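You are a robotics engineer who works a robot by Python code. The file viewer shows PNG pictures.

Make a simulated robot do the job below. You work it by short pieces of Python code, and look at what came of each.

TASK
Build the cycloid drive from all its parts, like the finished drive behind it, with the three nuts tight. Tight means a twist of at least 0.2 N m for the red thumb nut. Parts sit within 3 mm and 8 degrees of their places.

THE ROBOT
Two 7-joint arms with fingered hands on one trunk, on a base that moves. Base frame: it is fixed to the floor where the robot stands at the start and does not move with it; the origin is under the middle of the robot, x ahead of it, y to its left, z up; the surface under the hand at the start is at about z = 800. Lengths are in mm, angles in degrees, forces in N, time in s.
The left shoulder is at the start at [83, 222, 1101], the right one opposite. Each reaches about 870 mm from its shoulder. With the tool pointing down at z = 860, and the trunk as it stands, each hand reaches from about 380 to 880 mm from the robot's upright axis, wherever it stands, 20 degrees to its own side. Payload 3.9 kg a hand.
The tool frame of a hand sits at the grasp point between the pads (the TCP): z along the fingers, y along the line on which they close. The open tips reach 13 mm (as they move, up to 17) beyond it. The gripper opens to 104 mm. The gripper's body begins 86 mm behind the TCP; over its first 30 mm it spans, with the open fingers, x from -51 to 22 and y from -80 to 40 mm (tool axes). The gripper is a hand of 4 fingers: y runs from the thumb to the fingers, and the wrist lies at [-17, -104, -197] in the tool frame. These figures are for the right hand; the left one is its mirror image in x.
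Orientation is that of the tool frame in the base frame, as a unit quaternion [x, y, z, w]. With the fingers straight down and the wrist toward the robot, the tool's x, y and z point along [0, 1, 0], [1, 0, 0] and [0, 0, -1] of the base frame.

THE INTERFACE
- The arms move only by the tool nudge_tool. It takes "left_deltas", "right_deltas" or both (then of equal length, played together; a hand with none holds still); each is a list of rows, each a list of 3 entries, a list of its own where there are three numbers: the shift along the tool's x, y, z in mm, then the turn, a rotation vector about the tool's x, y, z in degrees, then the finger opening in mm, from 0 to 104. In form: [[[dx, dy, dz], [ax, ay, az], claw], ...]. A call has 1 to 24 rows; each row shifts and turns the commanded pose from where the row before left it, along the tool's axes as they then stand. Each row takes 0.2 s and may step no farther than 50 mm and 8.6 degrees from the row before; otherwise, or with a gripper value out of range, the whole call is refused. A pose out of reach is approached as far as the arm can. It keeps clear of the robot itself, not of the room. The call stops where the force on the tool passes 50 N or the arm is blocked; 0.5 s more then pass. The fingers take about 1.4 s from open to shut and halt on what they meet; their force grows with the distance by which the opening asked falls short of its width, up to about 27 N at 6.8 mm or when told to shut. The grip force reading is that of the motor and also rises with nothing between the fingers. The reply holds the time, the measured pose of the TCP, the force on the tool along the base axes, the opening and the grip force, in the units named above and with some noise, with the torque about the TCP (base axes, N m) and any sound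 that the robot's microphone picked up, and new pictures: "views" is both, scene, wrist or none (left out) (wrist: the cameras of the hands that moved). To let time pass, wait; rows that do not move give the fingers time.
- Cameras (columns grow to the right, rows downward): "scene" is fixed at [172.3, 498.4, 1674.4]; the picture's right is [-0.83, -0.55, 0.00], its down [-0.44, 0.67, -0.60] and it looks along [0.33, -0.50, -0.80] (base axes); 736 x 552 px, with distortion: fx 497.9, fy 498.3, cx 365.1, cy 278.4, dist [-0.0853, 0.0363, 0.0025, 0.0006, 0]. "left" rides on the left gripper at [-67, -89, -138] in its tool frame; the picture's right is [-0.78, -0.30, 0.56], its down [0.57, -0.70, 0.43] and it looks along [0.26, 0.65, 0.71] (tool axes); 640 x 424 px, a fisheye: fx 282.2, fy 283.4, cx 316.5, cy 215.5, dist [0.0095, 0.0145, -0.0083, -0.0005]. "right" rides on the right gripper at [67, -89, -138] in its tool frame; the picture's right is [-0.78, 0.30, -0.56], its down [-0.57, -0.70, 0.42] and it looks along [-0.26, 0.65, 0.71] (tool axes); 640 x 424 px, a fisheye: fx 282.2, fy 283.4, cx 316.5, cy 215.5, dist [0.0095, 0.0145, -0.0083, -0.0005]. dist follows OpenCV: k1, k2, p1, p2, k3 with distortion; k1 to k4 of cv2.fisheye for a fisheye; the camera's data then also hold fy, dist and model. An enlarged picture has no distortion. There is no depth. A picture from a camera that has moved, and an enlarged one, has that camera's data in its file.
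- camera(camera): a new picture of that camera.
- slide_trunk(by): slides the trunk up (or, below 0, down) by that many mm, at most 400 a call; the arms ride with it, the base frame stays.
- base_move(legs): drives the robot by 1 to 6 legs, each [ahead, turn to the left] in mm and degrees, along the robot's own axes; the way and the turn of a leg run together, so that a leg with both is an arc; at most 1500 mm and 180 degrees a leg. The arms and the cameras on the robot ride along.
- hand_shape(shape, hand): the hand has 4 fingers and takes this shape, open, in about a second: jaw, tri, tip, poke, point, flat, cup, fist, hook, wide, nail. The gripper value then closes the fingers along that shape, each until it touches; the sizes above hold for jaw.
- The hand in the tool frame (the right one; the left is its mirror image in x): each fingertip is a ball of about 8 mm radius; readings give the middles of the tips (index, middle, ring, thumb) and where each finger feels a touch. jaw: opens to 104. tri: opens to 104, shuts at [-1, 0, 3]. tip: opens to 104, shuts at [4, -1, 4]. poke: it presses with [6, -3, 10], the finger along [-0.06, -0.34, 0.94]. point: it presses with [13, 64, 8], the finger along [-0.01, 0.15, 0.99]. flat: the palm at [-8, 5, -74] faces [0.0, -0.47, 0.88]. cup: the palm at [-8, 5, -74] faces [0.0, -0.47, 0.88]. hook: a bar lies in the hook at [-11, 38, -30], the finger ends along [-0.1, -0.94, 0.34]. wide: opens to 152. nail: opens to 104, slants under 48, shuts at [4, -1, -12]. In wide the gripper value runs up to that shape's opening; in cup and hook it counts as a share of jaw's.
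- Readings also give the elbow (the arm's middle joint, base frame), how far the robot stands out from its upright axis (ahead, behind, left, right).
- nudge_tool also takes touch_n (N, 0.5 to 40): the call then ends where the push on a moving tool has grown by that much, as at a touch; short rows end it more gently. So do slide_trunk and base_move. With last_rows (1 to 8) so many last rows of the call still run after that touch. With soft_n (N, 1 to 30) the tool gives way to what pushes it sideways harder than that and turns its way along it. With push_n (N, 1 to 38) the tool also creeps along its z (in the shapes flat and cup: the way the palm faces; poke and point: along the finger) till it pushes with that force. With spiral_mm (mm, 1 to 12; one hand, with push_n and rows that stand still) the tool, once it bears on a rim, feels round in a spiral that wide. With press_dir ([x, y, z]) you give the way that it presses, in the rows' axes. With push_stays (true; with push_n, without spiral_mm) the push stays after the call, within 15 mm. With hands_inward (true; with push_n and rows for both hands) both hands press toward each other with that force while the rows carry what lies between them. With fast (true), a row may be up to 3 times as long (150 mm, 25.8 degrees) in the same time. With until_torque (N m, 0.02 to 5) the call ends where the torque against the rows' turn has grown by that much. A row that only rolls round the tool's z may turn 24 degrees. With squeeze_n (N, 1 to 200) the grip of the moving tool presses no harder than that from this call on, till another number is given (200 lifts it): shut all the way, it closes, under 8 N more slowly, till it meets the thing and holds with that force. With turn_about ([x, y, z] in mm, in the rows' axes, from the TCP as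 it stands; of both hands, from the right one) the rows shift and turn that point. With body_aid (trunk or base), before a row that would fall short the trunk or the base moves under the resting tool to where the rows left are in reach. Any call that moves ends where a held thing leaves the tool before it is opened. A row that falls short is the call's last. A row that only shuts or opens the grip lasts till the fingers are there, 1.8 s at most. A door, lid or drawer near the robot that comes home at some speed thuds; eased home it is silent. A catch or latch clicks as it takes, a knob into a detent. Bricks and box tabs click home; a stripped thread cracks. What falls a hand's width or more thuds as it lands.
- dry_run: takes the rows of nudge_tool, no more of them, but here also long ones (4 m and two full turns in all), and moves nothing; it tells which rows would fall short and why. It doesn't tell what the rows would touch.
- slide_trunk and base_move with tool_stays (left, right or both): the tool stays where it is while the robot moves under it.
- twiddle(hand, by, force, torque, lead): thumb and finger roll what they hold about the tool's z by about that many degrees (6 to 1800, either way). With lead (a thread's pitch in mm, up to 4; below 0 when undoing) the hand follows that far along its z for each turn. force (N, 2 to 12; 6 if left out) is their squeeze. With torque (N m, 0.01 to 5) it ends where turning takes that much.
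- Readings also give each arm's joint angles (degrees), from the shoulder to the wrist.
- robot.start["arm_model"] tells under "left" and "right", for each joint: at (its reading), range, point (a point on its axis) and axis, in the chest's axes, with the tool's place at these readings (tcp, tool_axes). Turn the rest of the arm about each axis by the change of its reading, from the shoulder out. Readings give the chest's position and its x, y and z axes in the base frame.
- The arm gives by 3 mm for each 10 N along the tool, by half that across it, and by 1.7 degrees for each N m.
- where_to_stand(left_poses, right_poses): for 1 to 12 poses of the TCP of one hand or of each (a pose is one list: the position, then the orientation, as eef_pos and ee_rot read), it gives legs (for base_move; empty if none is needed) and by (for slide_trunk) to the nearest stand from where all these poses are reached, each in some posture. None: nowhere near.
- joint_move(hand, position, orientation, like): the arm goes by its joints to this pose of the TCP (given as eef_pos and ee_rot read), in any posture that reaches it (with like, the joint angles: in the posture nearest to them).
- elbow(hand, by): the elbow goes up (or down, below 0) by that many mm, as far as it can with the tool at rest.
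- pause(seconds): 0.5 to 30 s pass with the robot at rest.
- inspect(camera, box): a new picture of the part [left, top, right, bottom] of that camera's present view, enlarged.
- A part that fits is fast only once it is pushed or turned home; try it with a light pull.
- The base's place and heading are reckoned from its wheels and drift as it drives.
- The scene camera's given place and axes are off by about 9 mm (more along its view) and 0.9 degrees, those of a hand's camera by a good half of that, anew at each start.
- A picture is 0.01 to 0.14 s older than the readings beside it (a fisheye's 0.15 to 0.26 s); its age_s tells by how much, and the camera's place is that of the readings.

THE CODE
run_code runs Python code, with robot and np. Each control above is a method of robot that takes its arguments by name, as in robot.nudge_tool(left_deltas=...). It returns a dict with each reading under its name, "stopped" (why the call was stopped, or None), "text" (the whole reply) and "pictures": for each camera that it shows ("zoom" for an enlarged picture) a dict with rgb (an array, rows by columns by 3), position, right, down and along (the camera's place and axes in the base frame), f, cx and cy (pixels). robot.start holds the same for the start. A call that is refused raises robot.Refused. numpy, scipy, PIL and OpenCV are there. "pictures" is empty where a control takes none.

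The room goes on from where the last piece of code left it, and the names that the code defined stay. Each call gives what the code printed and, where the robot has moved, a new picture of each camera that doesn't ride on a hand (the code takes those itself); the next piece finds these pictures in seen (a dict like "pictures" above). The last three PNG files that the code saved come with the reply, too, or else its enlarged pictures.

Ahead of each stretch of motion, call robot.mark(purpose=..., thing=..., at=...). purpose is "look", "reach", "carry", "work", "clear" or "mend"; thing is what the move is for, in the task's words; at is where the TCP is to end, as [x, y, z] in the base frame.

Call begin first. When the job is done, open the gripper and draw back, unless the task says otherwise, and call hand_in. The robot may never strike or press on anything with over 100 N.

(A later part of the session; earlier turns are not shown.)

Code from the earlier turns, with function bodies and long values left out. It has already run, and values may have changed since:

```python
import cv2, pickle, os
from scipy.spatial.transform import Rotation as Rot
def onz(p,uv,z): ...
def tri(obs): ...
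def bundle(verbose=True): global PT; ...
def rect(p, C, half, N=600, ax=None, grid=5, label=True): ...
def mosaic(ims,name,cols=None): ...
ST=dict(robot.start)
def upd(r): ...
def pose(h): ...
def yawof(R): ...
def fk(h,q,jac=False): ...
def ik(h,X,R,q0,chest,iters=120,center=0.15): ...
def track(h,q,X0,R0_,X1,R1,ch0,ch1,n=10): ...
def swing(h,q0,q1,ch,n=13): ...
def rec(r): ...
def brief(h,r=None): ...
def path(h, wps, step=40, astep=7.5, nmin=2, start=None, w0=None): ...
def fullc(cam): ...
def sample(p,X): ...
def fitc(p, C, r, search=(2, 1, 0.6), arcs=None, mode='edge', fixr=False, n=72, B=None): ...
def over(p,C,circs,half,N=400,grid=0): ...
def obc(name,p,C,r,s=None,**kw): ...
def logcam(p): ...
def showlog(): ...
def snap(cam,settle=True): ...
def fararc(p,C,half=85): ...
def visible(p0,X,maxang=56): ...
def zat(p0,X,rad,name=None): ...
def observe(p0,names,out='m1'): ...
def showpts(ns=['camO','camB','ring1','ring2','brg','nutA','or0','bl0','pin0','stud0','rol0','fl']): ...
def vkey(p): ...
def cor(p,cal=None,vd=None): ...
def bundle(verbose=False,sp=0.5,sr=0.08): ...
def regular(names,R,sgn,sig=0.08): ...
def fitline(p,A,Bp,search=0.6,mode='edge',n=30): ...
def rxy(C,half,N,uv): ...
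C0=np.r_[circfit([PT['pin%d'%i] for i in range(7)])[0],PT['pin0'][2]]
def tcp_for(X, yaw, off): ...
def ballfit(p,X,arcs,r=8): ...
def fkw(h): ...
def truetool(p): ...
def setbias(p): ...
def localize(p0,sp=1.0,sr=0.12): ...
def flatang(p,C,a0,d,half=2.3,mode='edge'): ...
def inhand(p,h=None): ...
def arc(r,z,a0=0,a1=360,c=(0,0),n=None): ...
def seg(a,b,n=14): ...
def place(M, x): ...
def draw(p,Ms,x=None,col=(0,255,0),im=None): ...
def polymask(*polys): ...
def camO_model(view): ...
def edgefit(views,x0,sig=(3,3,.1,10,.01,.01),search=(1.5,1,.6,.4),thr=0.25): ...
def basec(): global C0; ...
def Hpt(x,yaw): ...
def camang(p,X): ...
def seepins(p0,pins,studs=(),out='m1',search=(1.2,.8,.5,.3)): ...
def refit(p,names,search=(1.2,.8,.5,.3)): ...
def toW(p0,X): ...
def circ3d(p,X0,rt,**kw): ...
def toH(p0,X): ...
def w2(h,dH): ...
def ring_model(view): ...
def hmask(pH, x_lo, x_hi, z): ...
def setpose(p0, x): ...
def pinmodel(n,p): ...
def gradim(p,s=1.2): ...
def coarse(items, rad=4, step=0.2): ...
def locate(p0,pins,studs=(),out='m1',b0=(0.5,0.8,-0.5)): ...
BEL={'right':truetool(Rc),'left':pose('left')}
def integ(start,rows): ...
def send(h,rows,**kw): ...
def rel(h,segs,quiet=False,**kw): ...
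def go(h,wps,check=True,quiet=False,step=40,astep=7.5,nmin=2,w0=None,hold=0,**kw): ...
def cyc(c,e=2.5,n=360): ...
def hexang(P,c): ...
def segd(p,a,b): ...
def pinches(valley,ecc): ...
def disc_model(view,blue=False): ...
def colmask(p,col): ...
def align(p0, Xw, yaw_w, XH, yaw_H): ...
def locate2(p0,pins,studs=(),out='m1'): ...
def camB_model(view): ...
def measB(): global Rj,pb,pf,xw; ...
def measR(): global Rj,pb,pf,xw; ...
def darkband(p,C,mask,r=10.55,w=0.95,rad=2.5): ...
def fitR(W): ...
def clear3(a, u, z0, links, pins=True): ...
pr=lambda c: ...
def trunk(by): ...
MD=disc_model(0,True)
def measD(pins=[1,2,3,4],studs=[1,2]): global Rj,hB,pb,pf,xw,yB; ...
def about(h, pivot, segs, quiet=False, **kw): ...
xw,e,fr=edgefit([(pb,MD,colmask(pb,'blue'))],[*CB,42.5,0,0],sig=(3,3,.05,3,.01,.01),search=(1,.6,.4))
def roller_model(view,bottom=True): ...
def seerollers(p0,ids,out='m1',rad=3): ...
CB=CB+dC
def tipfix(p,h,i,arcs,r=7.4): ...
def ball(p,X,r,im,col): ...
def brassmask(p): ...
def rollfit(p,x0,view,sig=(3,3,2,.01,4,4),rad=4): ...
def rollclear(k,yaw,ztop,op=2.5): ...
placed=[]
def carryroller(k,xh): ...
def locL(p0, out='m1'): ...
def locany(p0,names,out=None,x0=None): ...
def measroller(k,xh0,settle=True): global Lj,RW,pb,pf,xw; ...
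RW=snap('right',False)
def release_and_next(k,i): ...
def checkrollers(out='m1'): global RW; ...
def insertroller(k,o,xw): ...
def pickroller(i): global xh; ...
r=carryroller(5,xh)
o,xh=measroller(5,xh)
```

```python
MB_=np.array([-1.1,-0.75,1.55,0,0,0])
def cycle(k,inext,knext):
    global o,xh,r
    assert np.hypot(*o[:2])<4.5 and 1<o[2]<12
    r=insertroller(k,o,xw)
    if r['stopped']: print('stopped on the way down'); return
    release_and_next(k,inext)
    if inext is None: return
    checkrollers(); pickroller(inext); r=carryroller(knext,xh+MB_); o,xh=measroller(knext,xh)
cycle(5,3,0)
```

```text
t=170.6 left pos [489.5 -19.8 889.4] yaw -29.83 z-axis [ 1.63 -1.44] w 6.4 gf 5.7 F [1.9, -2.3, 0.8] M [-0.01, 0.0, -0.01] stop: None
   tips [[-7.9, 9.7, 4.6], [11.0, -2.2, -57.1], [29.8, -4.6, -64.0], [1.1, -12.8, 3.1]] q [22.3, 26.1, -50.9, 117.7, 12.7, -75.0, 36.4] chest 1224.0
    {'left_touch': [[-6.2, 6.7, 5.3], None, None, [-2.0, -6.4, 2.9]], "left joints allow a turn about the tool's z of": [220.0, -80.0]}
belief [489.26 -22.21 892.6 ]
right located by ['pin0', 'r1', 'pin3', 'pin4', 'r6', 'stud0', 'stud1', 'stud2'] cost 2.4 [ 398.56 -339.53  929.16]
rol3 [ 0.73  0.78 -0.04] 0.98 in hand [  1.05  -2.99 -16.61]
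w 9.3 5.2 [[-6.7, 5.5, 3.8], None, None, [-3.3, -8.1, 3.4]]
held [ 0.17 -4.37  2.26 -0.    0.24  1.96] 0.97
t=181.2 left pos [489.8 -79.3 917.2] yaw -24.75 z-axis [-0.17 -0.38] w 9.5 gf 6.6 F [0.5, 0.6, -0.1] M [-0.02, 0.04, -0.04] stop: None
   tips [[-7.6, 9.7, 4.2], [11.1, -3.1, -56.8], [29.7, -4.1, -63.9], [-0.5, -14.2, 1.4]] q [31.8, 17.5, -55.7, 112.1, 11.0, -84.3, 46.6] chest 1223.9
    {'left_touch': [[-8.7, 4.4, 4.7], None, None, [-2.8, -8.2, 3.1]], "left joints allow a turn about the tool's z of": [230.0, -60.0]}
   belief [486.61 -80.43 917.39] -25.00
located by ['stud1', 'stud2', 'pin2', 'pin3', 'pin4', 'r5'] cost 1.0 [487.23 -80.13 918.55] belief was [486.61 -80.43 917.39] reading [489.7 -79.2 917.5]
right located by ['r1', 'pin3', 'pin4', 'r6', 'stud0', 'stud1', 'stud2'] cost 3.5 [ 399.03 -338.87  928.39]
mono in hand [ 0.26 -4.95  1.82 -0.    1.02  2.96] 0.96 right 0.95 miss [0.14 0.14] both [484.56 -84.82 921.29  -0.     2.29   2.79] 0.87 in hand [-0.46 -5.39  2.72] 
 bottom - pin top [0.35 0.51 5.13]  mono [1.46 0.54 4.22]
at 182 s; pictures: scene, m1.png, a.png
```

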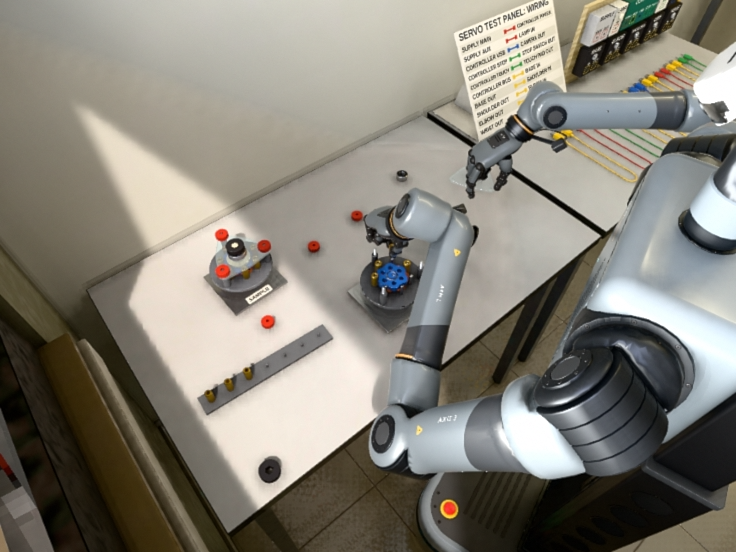

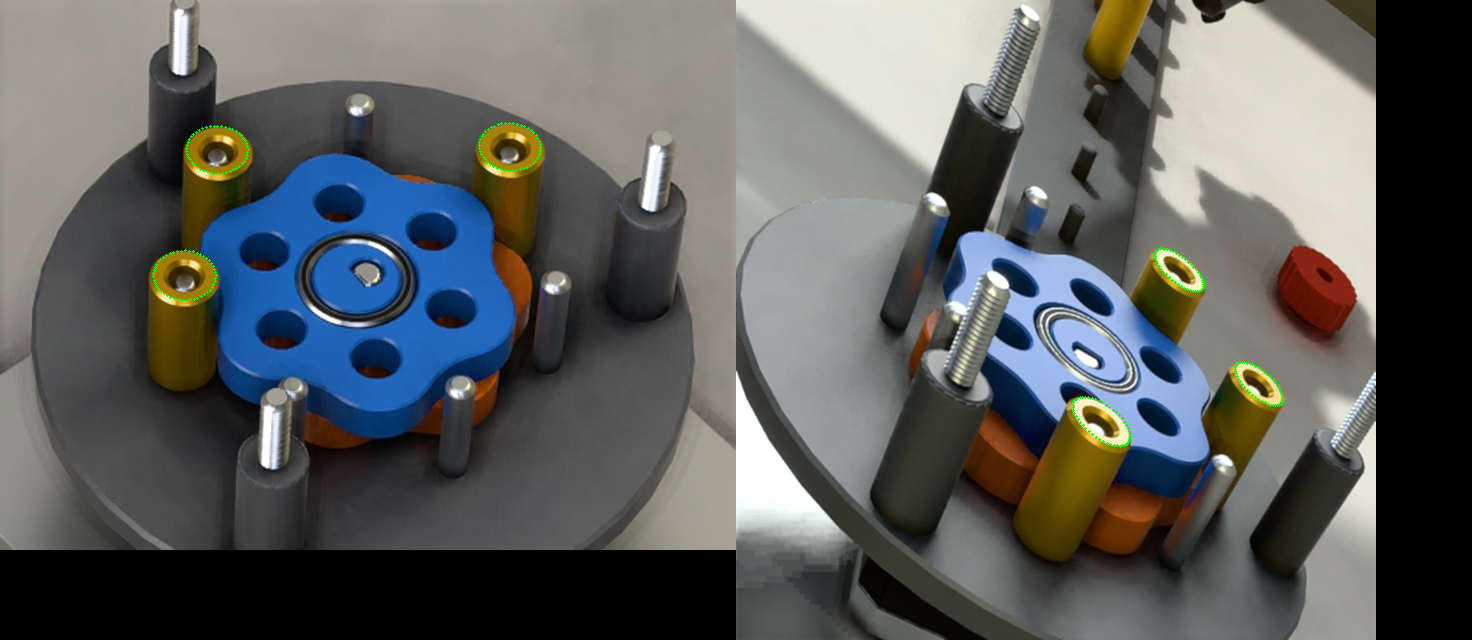

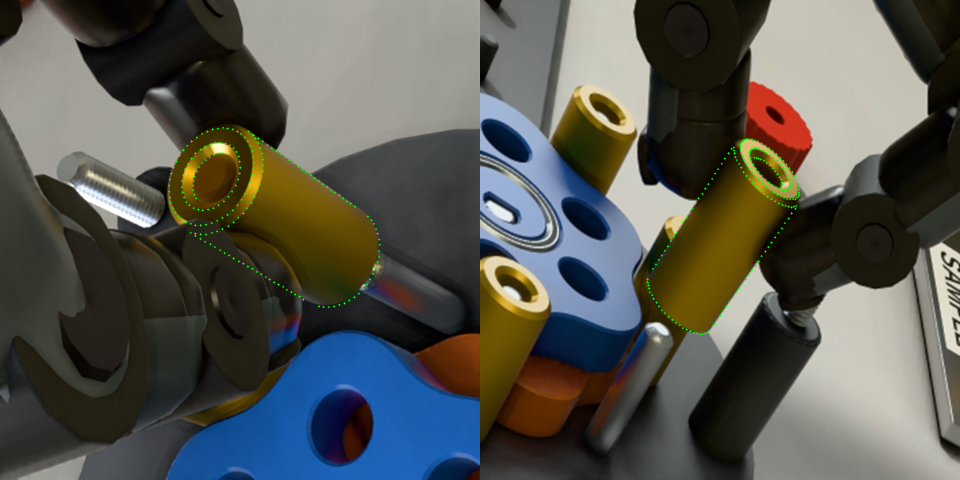

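```python
cycle(0,2,2)
```

```text
t=184.0 left pos [489.3 -78.7 892.4] yaw -24.87 z-axis [ 2.74 -2.6 ] w 9.0 gf 3.5 F [-0.6, 0.6, 0.9] M [0.01, 0.07, -0.04] stop: None
   tips [[-7.6, 9.7, 4.2], [11.1, -3.1, -56.8], [29.7, -5.1, -64.8], [-0.3, -13.8, 2.7]] q [27.9, 19.4, -57.9, 111.5, 5.8, -76.9, 48.0] chest 1223.9
    {'left_touch': [[-7.0, 4.4, 4.4], None, None, [-4.3, -11.3, 5.9]], "left joints allow a turn about the tool's z of": [230.0, -60.0]}
belief [485.56 -79.55 892.61]
right located by ['r0', 'r1', 'pin3', 'pin4', 'r6', 'stud0', 'stud1', 'stud2'] cost 2.9 [ 398.67 -339.25  929.27]
rol2 [-1.26  0.62 -0.52] 0.97 in hand [ -2.45  -3.77 -18.38]
w 10.0 5.9 [[-6.9, 3.5, 3.7], None, None, [-2.8, -8.6, 1.9]]
held [-0.18 -4.41  2.12 -0.   -0.18  0.5 ] 0.97
t=194.8 left pos [430.  -59.4 917.1] yaw -0.00 z-axis [-0.41 -0.08] w 9.9 gf 5.5 F [-0.6, 0.1, -0.8] M [0.02, -0.02, -0.03] stop: None
   tips [[-8.2, 10.5, 4.2], [10.7, -1.7, -57.1], [30.0, -5.0, -63.3], [0.7, -13.4, 1.1]] q [26.5, 14.3, -63.3, 117.9, -5.1, -102.9, 70.4] chest 1224.1
    {'left_touch': [[-6.3, 5.3, 4.0], None, None, [-2.8, -7.9, 2.8]], "left joints allow a turn about the tool's z of": [270.0, -20.0]}
   belief [427.66 -60.92 917.52] -0.00
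located by ['stud0', 'stud1', 'r1', 'r0'] cost 0.3 [428.37 -61.13 918.17] belief was [427.66 -60.92 917.52] reading [430.  -59.5 917.4]
right located by ['r0', 'r1', 'pin4', 'r6', 'stud0', 'stud1', 'stud2'] cost 2.6 [ 398.45 -339.85  929.35]
mono in hand [ 0.54 -4.99  2.5  -0.    0.79  0.41] 0.92 right 0.95 miss [0.14 0.14] both [427.73 -66.88 922.33  -0.     1.1    0.49] 0.95 in hand [-0.66 -5.75  4.15] 
 bottom - pin top [ 1.34 -0.13  6.14]  mono [2.58 0.47 4.48]
at 195 s; pictures: scene, m1.png, a.png
```

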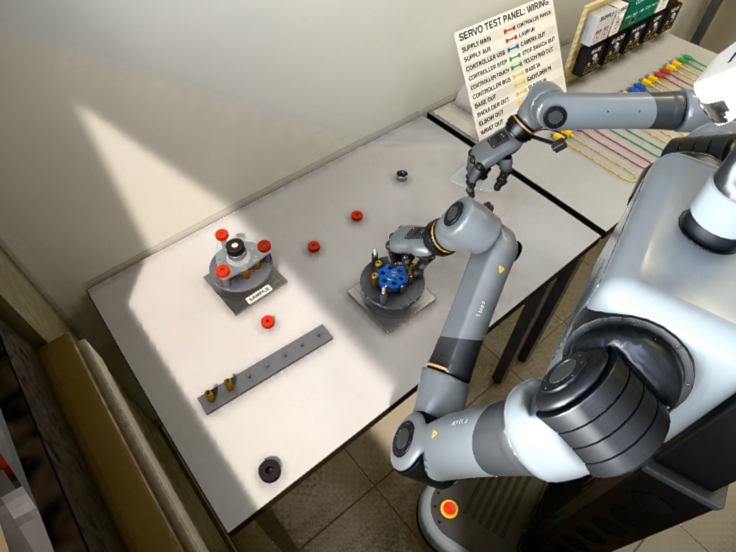

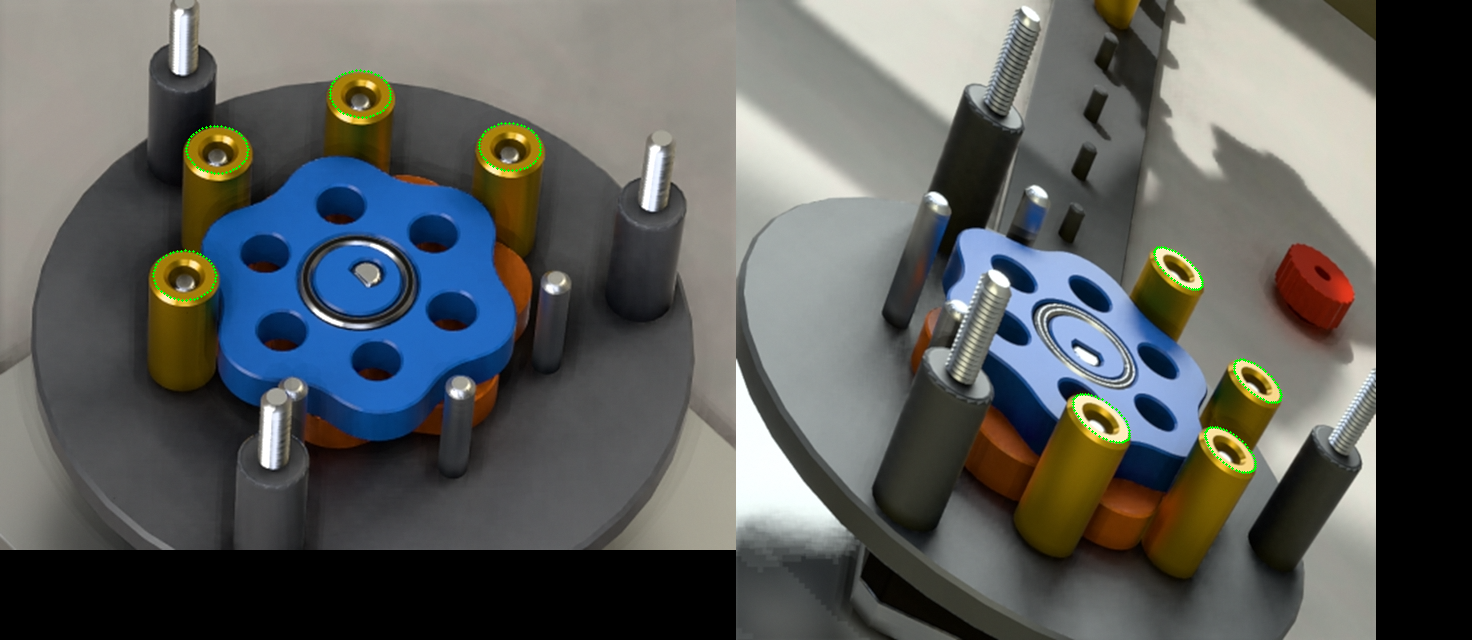

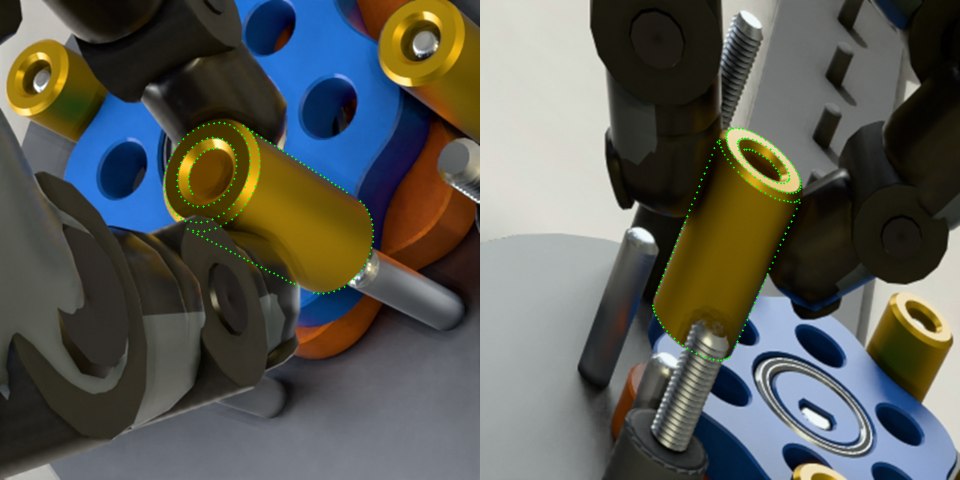

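```python
def insertroller(k,o,xw):
    bot=PT['pin%d'%k]+o; dz=max(893.5-BEL['left'][0][2],-o[2]-21.5); robot.mark(purpose='carry',thing='roller',at=(BEL['left'][0]+[-o[0],-o[1],dz]).tolist())
    d1=min(0,1.5-o[2]); tl=np.array([-xw[4],-xw[5],0])*(np.hypot(xw[4],xw[5])>1.3)
    r=about('left',bot,[([-o[0],-o[1],d1],tl,0,2),([0,0,-4.5],[0,0,0],0,2),([0,0,dz-d1+4.5],[0,0,0],0,5)],touch_n=4); print('belief',BEL['left'][0])
    Rr=snap('right',False); pb=zat(Rr,PT['pin%d'%k]-[0,0,3],30); Lj=snap('left',False); pf=zat(Lj,PT['pin%d'%k]-[0,0,3],30); mosaic([cv2.resize(pf['rgb'],(480,480)),cv2.resize(pb['rgb'],(480,480))],'a')
    return r
def pickroller(i):
    global xh
    n='rol%d'%i; L=snap('left'); setpose(L,(BEL['left'][0]+pose('left')[0]-[1.5,2,-1.3])/2); p=zat(L,PT[n]-[0,0,10],26)
    x,e,fr,Mm=rollfit(p,np.r_[PT[n],0,0,0],camang(p,PT[n]),sig=(3,3,.7,.01,.5,.5)); print(n,x[:3]-PT[n],fr,'in hand',toH(L,x[:3]))
    if fr<0.75: mosaic([draw(p,Mm,x)],'a'); raise RuntimeError('roller not seen where expected')
    t=truetool(L); BEL['left']=(t[0]-(x[:3]-PT[n]),t[1])
    d,dy=align(L,x[:3],yawof(t[1]),[0.3,-2.9,2.0],0)
    rel('left',[(d*[1,1,.3],0,26,1),(d*[0,0,.7],0,26,3)],touch_n=3,quiet=True)
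    r=rel('left',[([0,0,0],0,0,1)],squeeze_n=6,quiet=True); tc=r.get('left_touch'); print('w',ST['left_width'],ST['left_grasp_force'],tc)
    L=snap('left',False); pf=zat(L,BEL['left'][0]-[0,0,10],30); pH=inhand(pf)
    xh,e,fr,Mm=rollfit(pH,[0.3,-3,2.5,0,0,0],-142,sig=(3,3,1,.01,4,4)); print('held',xh,fr)
    assert tc and tc[0] and tc[3] and tc[0][1]-tc[3][1]>10 and fr>0.7
cycle(2,1,4)
```

```text
t=197.5 left pos [430.1 -58.5 892.7] yaw 0.49 z-axis [-0.    0.16] w 10.4 gf 3.8 F [-1.8, 0.9, 1.1] M [-0.02, 0.03, -0.02] stop: None
   tips [[-8.2, 10.5, 4.2], [11.3, -2.5, -53.4], [30.3, -6.1, -59.5], [-0.4, -15.0, 2.6]] q [24.8, 15.3, -65.1, 115.7, -7.0, -99.5, 71.9] chest 1224.1
    {'left_touch': [[-7.0, 3.5, 4.1], None, None, [-4.3, -7.5, 2.9]], "left joints allow a turn about the tool's z of": [270.0, -30.0]}
belief [427.02 -61.   893.5 ]
right located by ['r0', 'r1', 'pin3', 'pin4', 'r6', 'stud0', 'stud1', 'stud2'] cost 2.5 [ 398.74 -339.7   929.3 ]
rol1 [ 1.15  0.31 -0.48] 0.99 in hand [  1.05  -3.83 -18.58]
w 11.5 6.0 [[-7.0, 5.5, 3.0], None, None, [-2.1, -6.8, 2.9]]
held [ 1.34 -3.68  2.14 -0.    0.33  2.93] 0.98
t=208.6 left pos [459.4  -9.4 915.3] yaw 14.95 z-axis [ 0.34 -0.12] w 10.4 gf 6.3 F [-0.5, -0.5, -0.3] M [-0.02, 0.0, 0.0] stop: None
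   tips [[-8.2, 10.0, 3.0], [10.5, -2.5, -57.2], [29.9, -4.8, -64.1], [0.6, -13.5, 2.1]] q [26.6, 17.4, -59.3, 117.0, -5.5, -107.5, 79.1] chest 1225.1
    {'left_touch': [[-6.9, 6.5, 3.6], None, None, [-3.0, -7.4, 2.4]], "left joints allow a turn about the tool's z of": [280.0, -10.0]}
   belief [456.43 -10.48 917.38] 15.00
located by ['stud0', 'stud1', 'pin3', 'r1', 'r6', 'r5', 'r0'] cost 0.9 [458.49 -11.04 917.19] belief was [456.43 -10.48 917.38] reading [459.5  -9.2 915.3]
right located by ['r0', 'r1', 'pin3', 'r6', 'stud0', 'stud1', 'stud2'] cost 2.2 [ 398.62 -339.91  929.31]
mono in hand [ 1.47 -4.    1.84 -0.    0.81  3.23] 0.99 right 0.9 miss [0.08 0.08] both [460.35 -15.14 920.04   0.     0.09   3.25] 0.92 in hand [ 0.74 -4.45  2.85] 
 bottom - pin top [ 2.36 -0.16  3.98]  mono [2.91 0.38 2.97]
at 209 s; pictures: scene, m1.png, a.png
```

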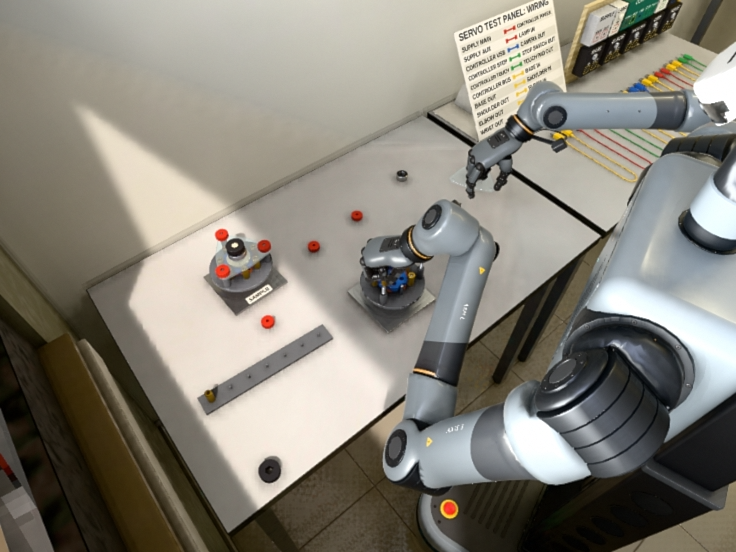

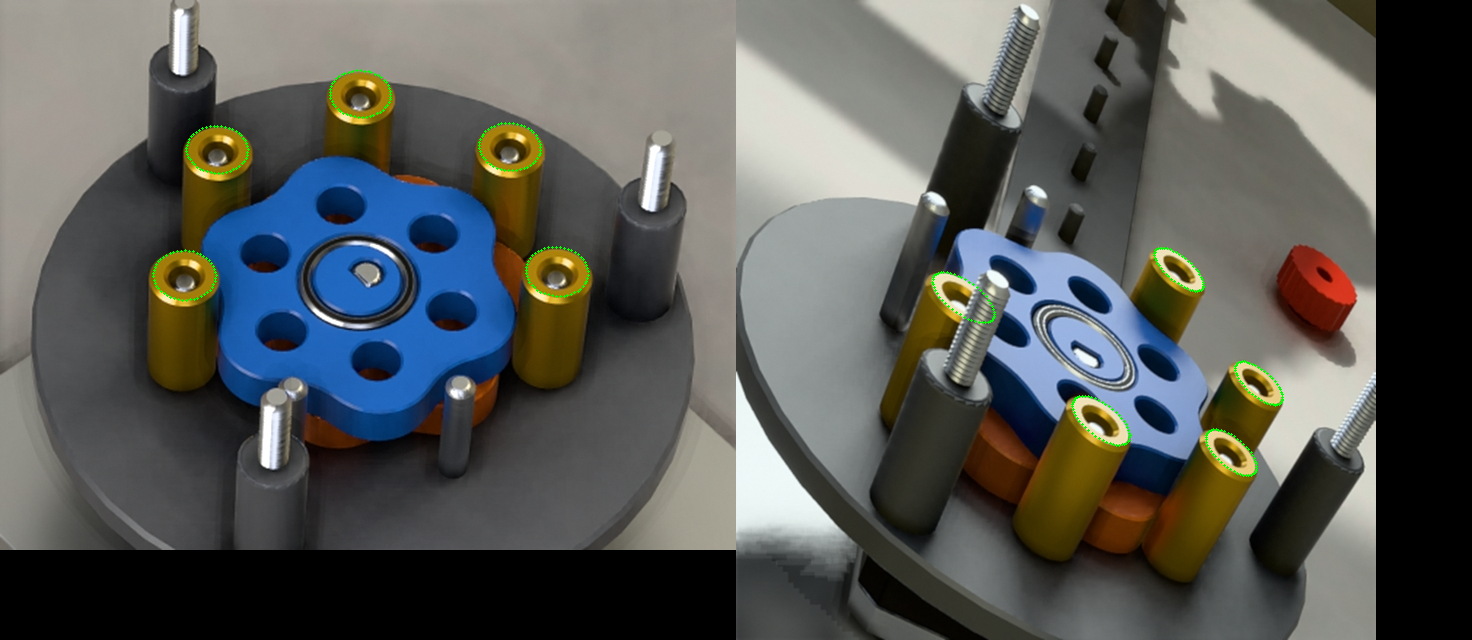

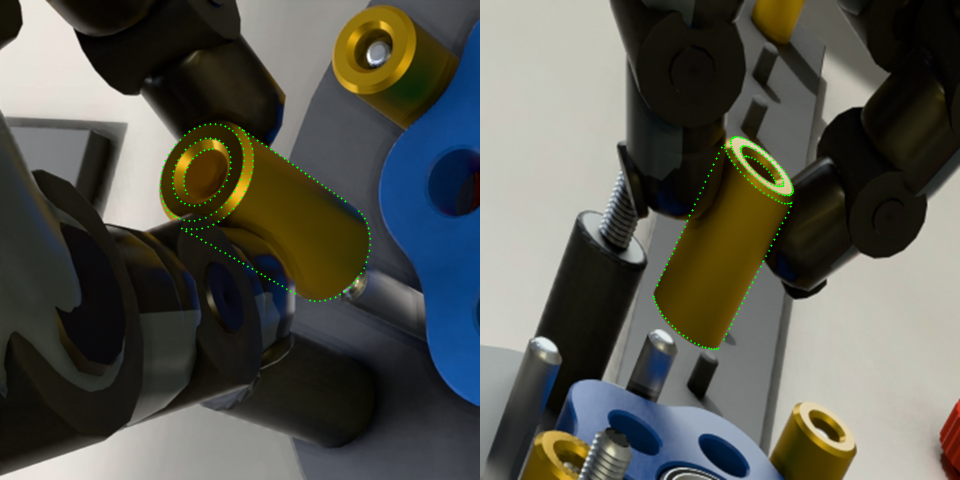

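```python
cycle(4,0,3)
```

```text
t=211.4 left pos [455.4  -7.8 892.1] yaw 15.08 z-axis [ 3.16 -0.4 ] w 11.2 gf 2.9 F [-0.5, 0.3, -0.4] M [-0.05, -0.01, 0.01] stop: None
   tips [[-8.4, 11.9, 4.0], [10.5, -2.5, -57.2], [29.9, -4.8, -64.1], [-1.5, -13.1, 3.3]] q [24.0, 19.5, -62.6, 116.4, -10.0, -103.0, 81.9] chest 1225.1
    {'left_touch': [[-7.6, 6.3, 3.7], None, None, [-4.7, -7.4, 3.1]], "left joints allow a turn about the tool's z of": [280.0, -30.0]}
belief [454.6  -10.83 893.44]
right located by ['r0', 'r1', 'pin3', 'r4', 'r6', 'stud0', 'stud1', 'stud2'] cost 1.0 [ 398.67 -339.45  929.3 ]
rol0 [ 0.36 -0.89 -0.43] 0.95 in hand [  2.01  -4.95 -18.33]
w 6.2 6.2 [[-5.2, 6.1, 5.1], None, None, [-2.2, -6.6, 3.0]]
held [ 0.15 -2.48  1.89  0.   -0.86  0.05] 0.88
t=222.5 left pos [433.1 -27.3 920.5] yaw -14.95 z-axis [-0.06 -0.48] w 5.7 gf 5.8 F [1.1, 0.2, 0.0] M [0.01, -0.01, 0.01] stop: None
   tips [[-7.9, 10.4, 5.1], [11.4, -1.5, -57.0], [30.3, -3.8, -65.3], [0.4, -14.7, 3.0]] q [26.8, 28.0, -61.3, 127.2, 5.4, -91.7, 60.9] chest 1225.1
    {'left_touch': [[-4.9, 6.0, 4.1], None, None, [-2.1, -7.8, 3.2]], "left joints allow a turn about the tool's z of": [250.0, -40.0]}
   belief [430.77 -29.97 917.73] -15.00
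located by ['stud0', 'stud1', 'r1', 'r6', 'r0', 'r2'] cost 1.0 [430.54 -28.17 920.07] belief was [430.77 -29.97 917.73] reading [433.1 -27.  920.3]
right located by ['r0', 'r1', 'r4', 'r6', 'stud0', 'stud1', 'stud2'] cost 1.0 [ 398.58 -339.58  929.34]
mono in hand [ 0.38 -2.85  0.66  0.    0.53  1.45] 0.96 right 0.97 miss [0.09 0.09] both [430.28 -30.94 920.53   0.     0.46   1.63] 0.95 in hand [ 0.47 -2.75  0.44] 
 bottom - pin top [0.54 2.58 4.37]  mono [0.62 2.73 4.59]
at 223 s; pictures: scene, m1.png, a.png
```

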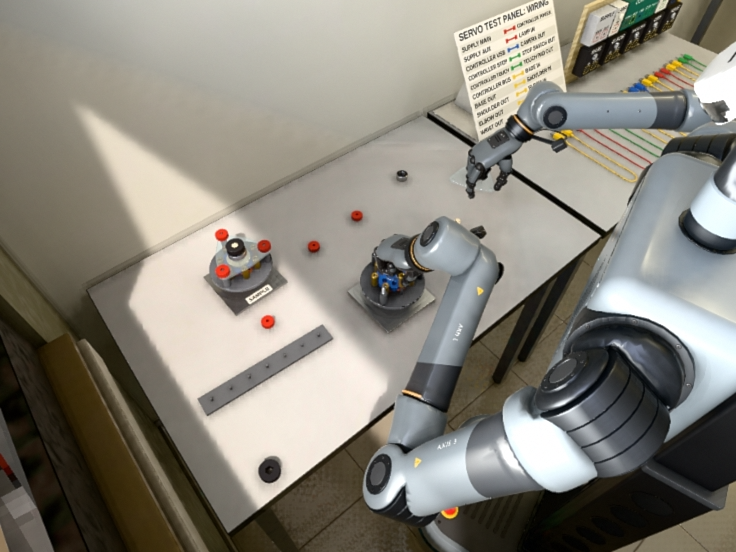

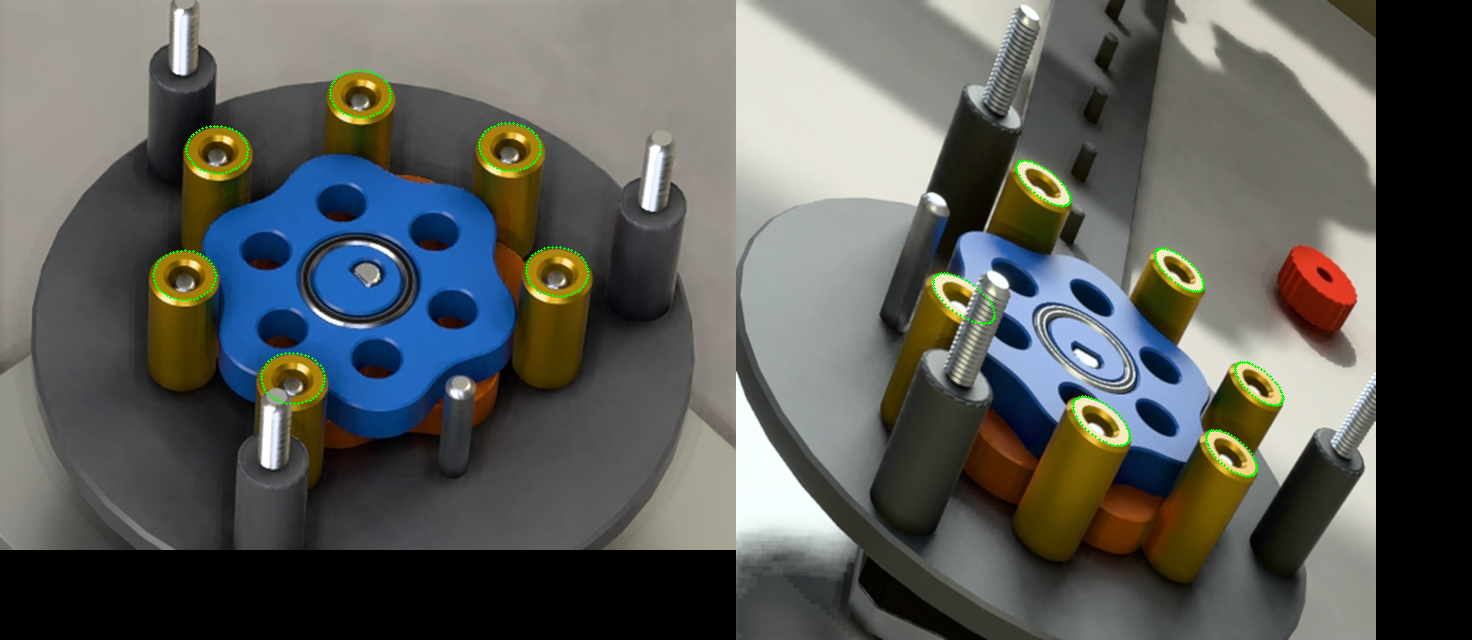

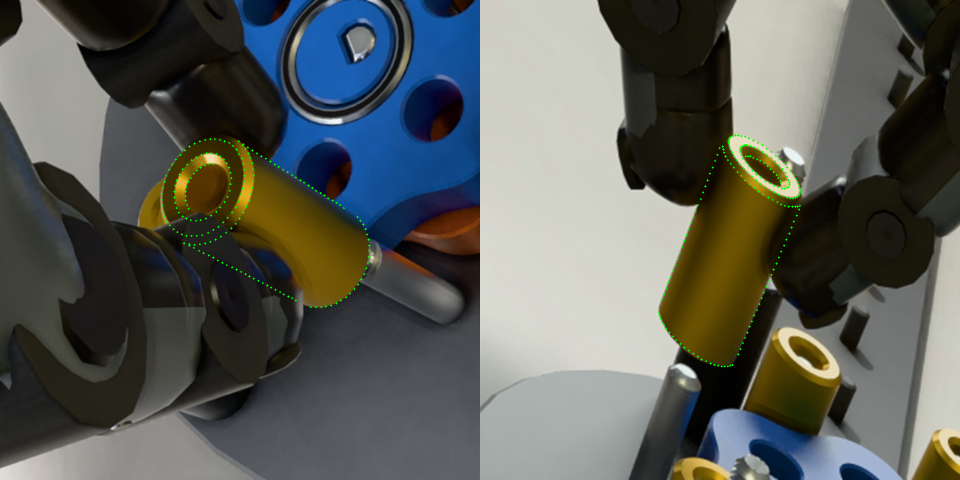

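```python
cycle(3,None,None)
if 3 in placed:
    robot.mark(purpose='clear',thing='roller',at=[630,185,910])
    P_=BEL['left'][0]
    r=go('left',[([*P_[:2],928],-15,18),([500,70,945],-20,30),([630,185,910],-30,44)],w0=16)
    checkrollers()
    S1=fullc('scene'); pb=zat(S1,C0-[0,0,10],45)
    xw,e,fr=edgefit([(pb,MD,colmask(pb,'blue'))],[*CB,42.5,0,0],sig=(3,3,.05,3,.01,.01),search=(1,.6,.4)); print('blue disc',xw,e,fr,xw[:3]-C0)
    pfl=zat(RW,PT['fl']-[0,0,32],42,'a'); pfs=zat(S1,PT['fl']-[0,0,32],42); mosaic([pfl['rgb'],pfs['rgb']],'a')
```

```text
t=225.3 left pos [430.8 -30.  892.9] yaw -14.95 z-axis [ 1.52 -0.85] w 5.7 gf 6.1 F [0.8, 0.4, -0.6] M [0.0, -0.02, 0.01] stop: None
   tips [[-7.9, 10.4, 5.1], [11.4, -1.5, -57.0], [30.3, -3.8, -65.3], [0.4, -14.7, 3.0]] q [24.6, 28.8, -64.2, 124.9, 0.6, -86.9, 62.4] chest 1225.1
    {'left_touch': [[-6.2, 5.4, 3.9], None, None, [-2.3, -8.9, 2.6]], "left joints allow a turn about the tool's z of": [260.0, -50.0]}
belief [429.15 -30.52 894.2 ]
t=229.6 left pos [633.  184.1 908.3] yaw -29.84 z-axis [ 0.17 -0.3 ] w 42.8 gf 0.0 F [0.2, 1.1, 1.0] M [-0.02, 0.0, 0.0] stop: None
   tips [[-9.3, 27.8, 4.6], [11.2, -2.7, -46.3], [29.9, -6.7, -53.6], [-0.2, -29.8, 3.3]] q [31.7, 47.6, -35.3, 100.8, 49.6, -60.8, 12.8] chest 1224.0
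    {"left joints allow a turn about the tool's z of": [100.0, -160.0]}
   belief [630. 185. 910.] -30.00
right located by ['r0', 'r1', 'r3', 'r4', 'r6', 'stud0', 'stud1', 'stud2'] cost 1.6 [ 398.73 -339.69  929.35]
blue disc [461.92 -49.96 878.09  41.45   0.     0.  ] 0.053 0.76 [ 0.3   2.61 -8.06]
at 230 s; pictures: scene, m1.png, a.png
```

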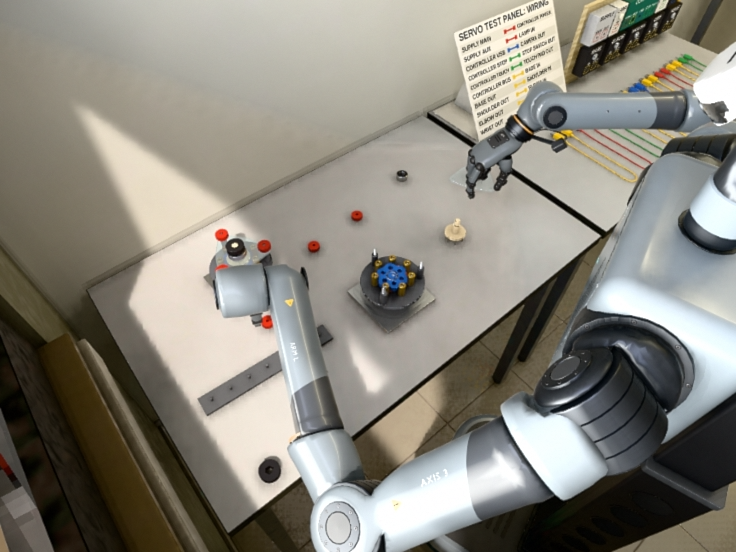

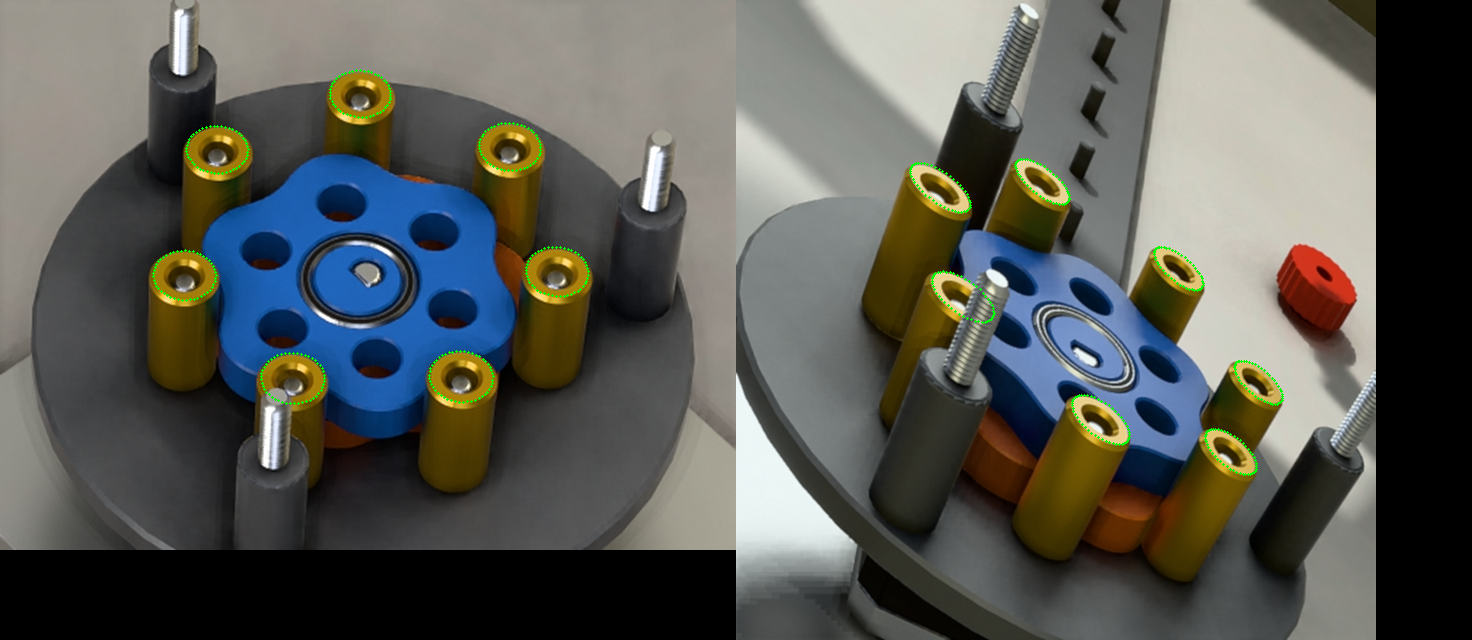

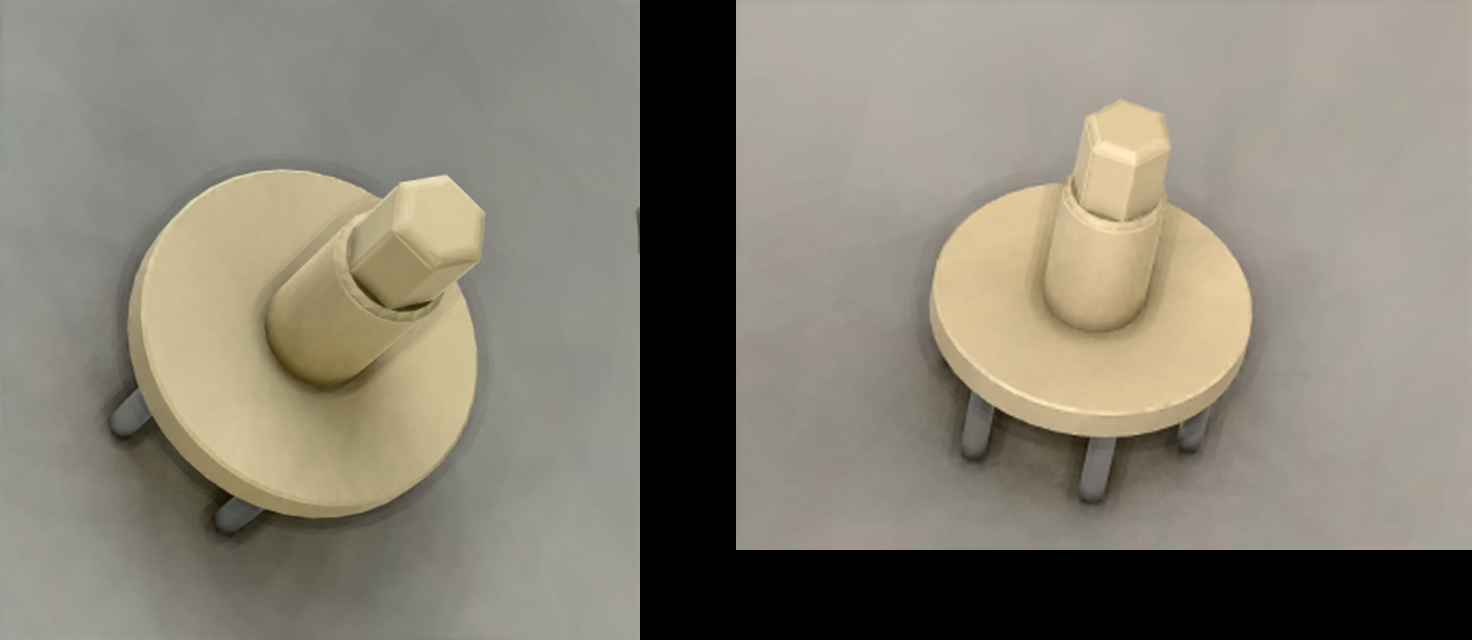

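```python
BLUE=xw.copy()
top,res=tri([(cor(pfl),(441,220)),(cor(pfs),(1127-736,127))]); print('hex top',top,res)
for zz in (823.5,824.5,825.5):
    print(zz,[np.r_[fitc(p,[*top[:2],zz],24.7,arcs=fararc(p,top,100),search=(2,1,.6))[0],fitc(p,[*top[:2],zz],24.7,arcs=fararc(p,top,100),search=(2,1,.6))[1]] for p in(pfl,pfs)])
for p,us in [(pfl,[(123,424),(229,521)]),(pfs,[(974-736,450),(1092-736,492),(1191-736,440)])]:
    X=onz(cor(p),us,800.5)-top; print(np.hypot(X[:,0],X[:,1]),np.degrees(np.arctan2(X[:,1],X[:,0])))
mosaic([rect(pfl,[*top[:2],top[2]],12,500,grid=1),rect(pfs,[*top[:2],top[2]],12,500,grid=1),rect(pfs,[*top[:2],830],36,500,ax='v',grid=2)],'m1')
```

```text
hex top [ 424.68 -280.65  862.41] [0.13 0.13]
823.5 [array([ 425.32, -280.14,  823.5 ,   24.99]), array([ 424.84, -281.53,  823.5 ,   24.95])]
824.5 [array([ 424.78, -280.48,  824.5 ,   24.88]), array([ 424.54, -280.62,  824.5 ,   24.92])]
825.5 [array([ 424.21, -280.83,  825.5 ,   24.78]), array([ 424.24, -279.72,  825.5 ,   24.89])]
[19.86 19.93] [-173.73 -112.74]
[19.71 19.89 20.45] [  66.98  127.29 -172.34]
at 230 s; pictures: m1.png
```

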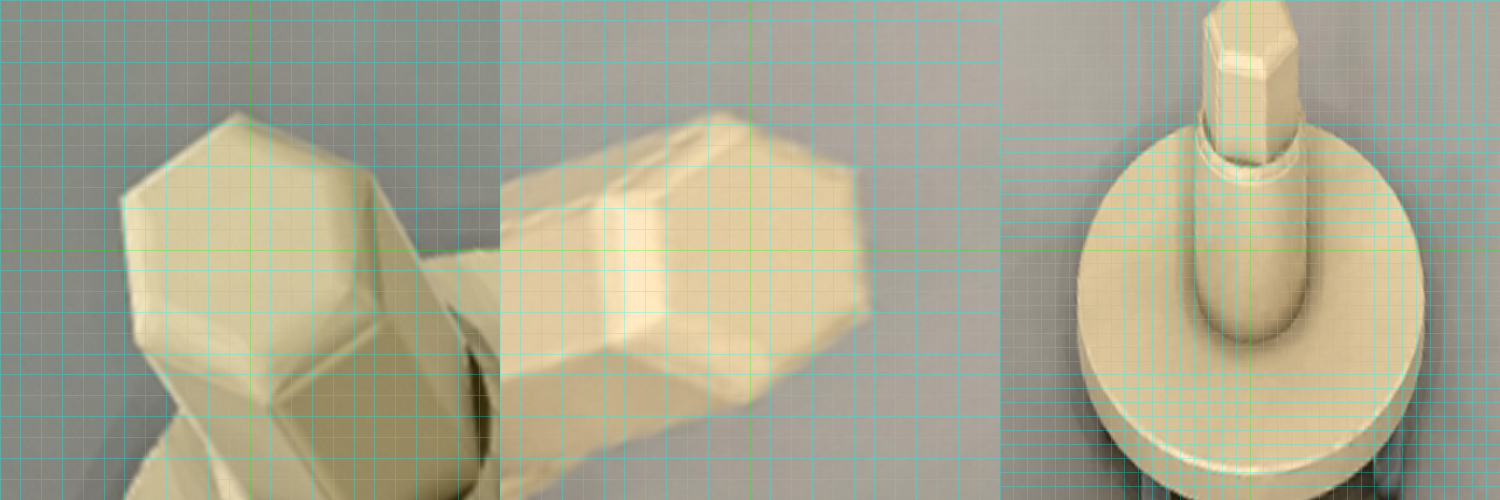

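```python
def flange_model(p,x):
    cam=(Rot.from_rotvec(np.radians([x[4],x[5],0]))*Rot.from_rotvec([0,0,np.radians(x[3])])).inv().apply(cor(p)['position']-np.array(x[:3])); v=np.degrees(np.arctan2(cam[1],cam[0]))
    def seen(X):
        ok=np.ones(len(X),bool)
        for z in(-5.5,0):
            t=(z-X[:,2])/(cam[2]-X[:,2]); Q=X+(cam-X)*t[:,None]; ok&=~((t>0.003)&(np.hypot(Q[:,0],Q[:,1])<25.8))
        return ok
    Mm=[arc(24.8,-0.2,v+115,v+160,n=16),arc(24.8,-0.2,v+200,v+245,n=16),arc(24.8,-0.2,v-115,v+115,n=80),arc(25,-5.6,v-70,v+70,n=50)]
    s=np.array([-np.sin(np.radians(v)),np.cos(np.radians(v)),0])
    for k in range(6):
        c=np.array([20*np.cos(k*np.pi/3),20*np.sin(k*np.pi/3),0])
        for sg in(-2,2):
            L=seg(c+s*sg+[0,0,-7],c+s*sg+[0,0,-23.5],24); L=L[seen(L)]
            if len(L)>3: Mm.append(L)
    hx=[np.array([6.3*np.cos(k*np.pi/3),6.3*np.sin(k*np.pi/3),37.3]) for k in range(7)]
    for k in range(6):
        if np.cos(np.radians(k*60+30-v))<-0.2: Mm.append(seg(hx[k]*[1,1,1],hx[k+1],12)[1:-1])
    Mm+=[seg(s*7.45+[0,0,2],s*7.45+[0,0,22],20),seg(-s*7.45+[0,0,2],-s*7.45+[0,0,22],20)]
    return Mm
x0=np.array([424.65,-280.55,825,7.2,0,0])
FL,e,fr=edgefit([(p,flange_model(p,x0)) for p in(pfl,pfs)],x0,sig=(2,2,2,3,.01,.01),search=(.8,.5,.4)); print(FL,e,fr)
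mosaic([draw(p,flange_model(p,FL),FL) for p in(pfl,pfs)],'m1')
yw=42.; hF=np.array([1.2,-1.1,-20.])
tgt=FL[:3]-Hpt(hF,yw)
robot.mark(purpose='reach',thing='output flange',at=tgt.tolist())
r=rec(robot.hand_shape(shape='tri',hand='right'))
r=go('right',[([420,-292,895],43,44),(tgt+[0,0,8],yw,36)],w0=100)
Rk=snap('right'); setpose(Rk,(BEL['right'][0]+pose('right')[0]-[1.3,1.8,-1.5])/2); pf=zat(Rk,FL[:3]+[0,0,5],42)
x0=FL.copy(); Mm=flange_model(pf,x0); x0[:3]+=coarse([(pf,place(np.vstack(Mm[2:4]),x0))])
mkF=polymask([(330,0),(330,200),(430,260),(400,330),(300,350),(220,450),(260,560),(640,640),(640,0)])
xf,e,fr=edgefit([(pf,Mm)],x0,sig=(3,3,1.5,2,.01,.01),search=(1,.6,.4)); print(xf,e,fr,toH(Rk,xf[:3])); mosaic([draw(pf,Mm,xf)],'a')
```

```text
[ 424.63 -280.53  825.01    6.42   -0.      0.  ] 0.08 0.74
t=231.9 right pos [ 424.3 -280.5  852.5] yaw 42.25 z-axis [ 0.06 -0.15] w 42.0 gf 2.2 F [0.1, 0.3, -0.5] M [-0.03, 0.03, 0.03] stop: None
   tips [[9.6, 28.0, 3.6], [-10.8, 28.3, 4.0], [-30.6, -6.4, -54.3], [0.0, -28.3, 3.5]] q [-15.5, 75.9, -15.3, 130.3, 62.3, -39.8, -4.4] chest 1224.0
    {"right joints allow a turn about the tool's z of": [140.0, -200.0]}
   belief [ 423.   -280.51  853.01] 42.00
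[ 424.37 -280.42  825.64    6.33   -0.      0.  ] 0.079 0.75 [  1.77  -0.13 -27.62]
at 232 s; pictures: scene, m1.png, a.png
```

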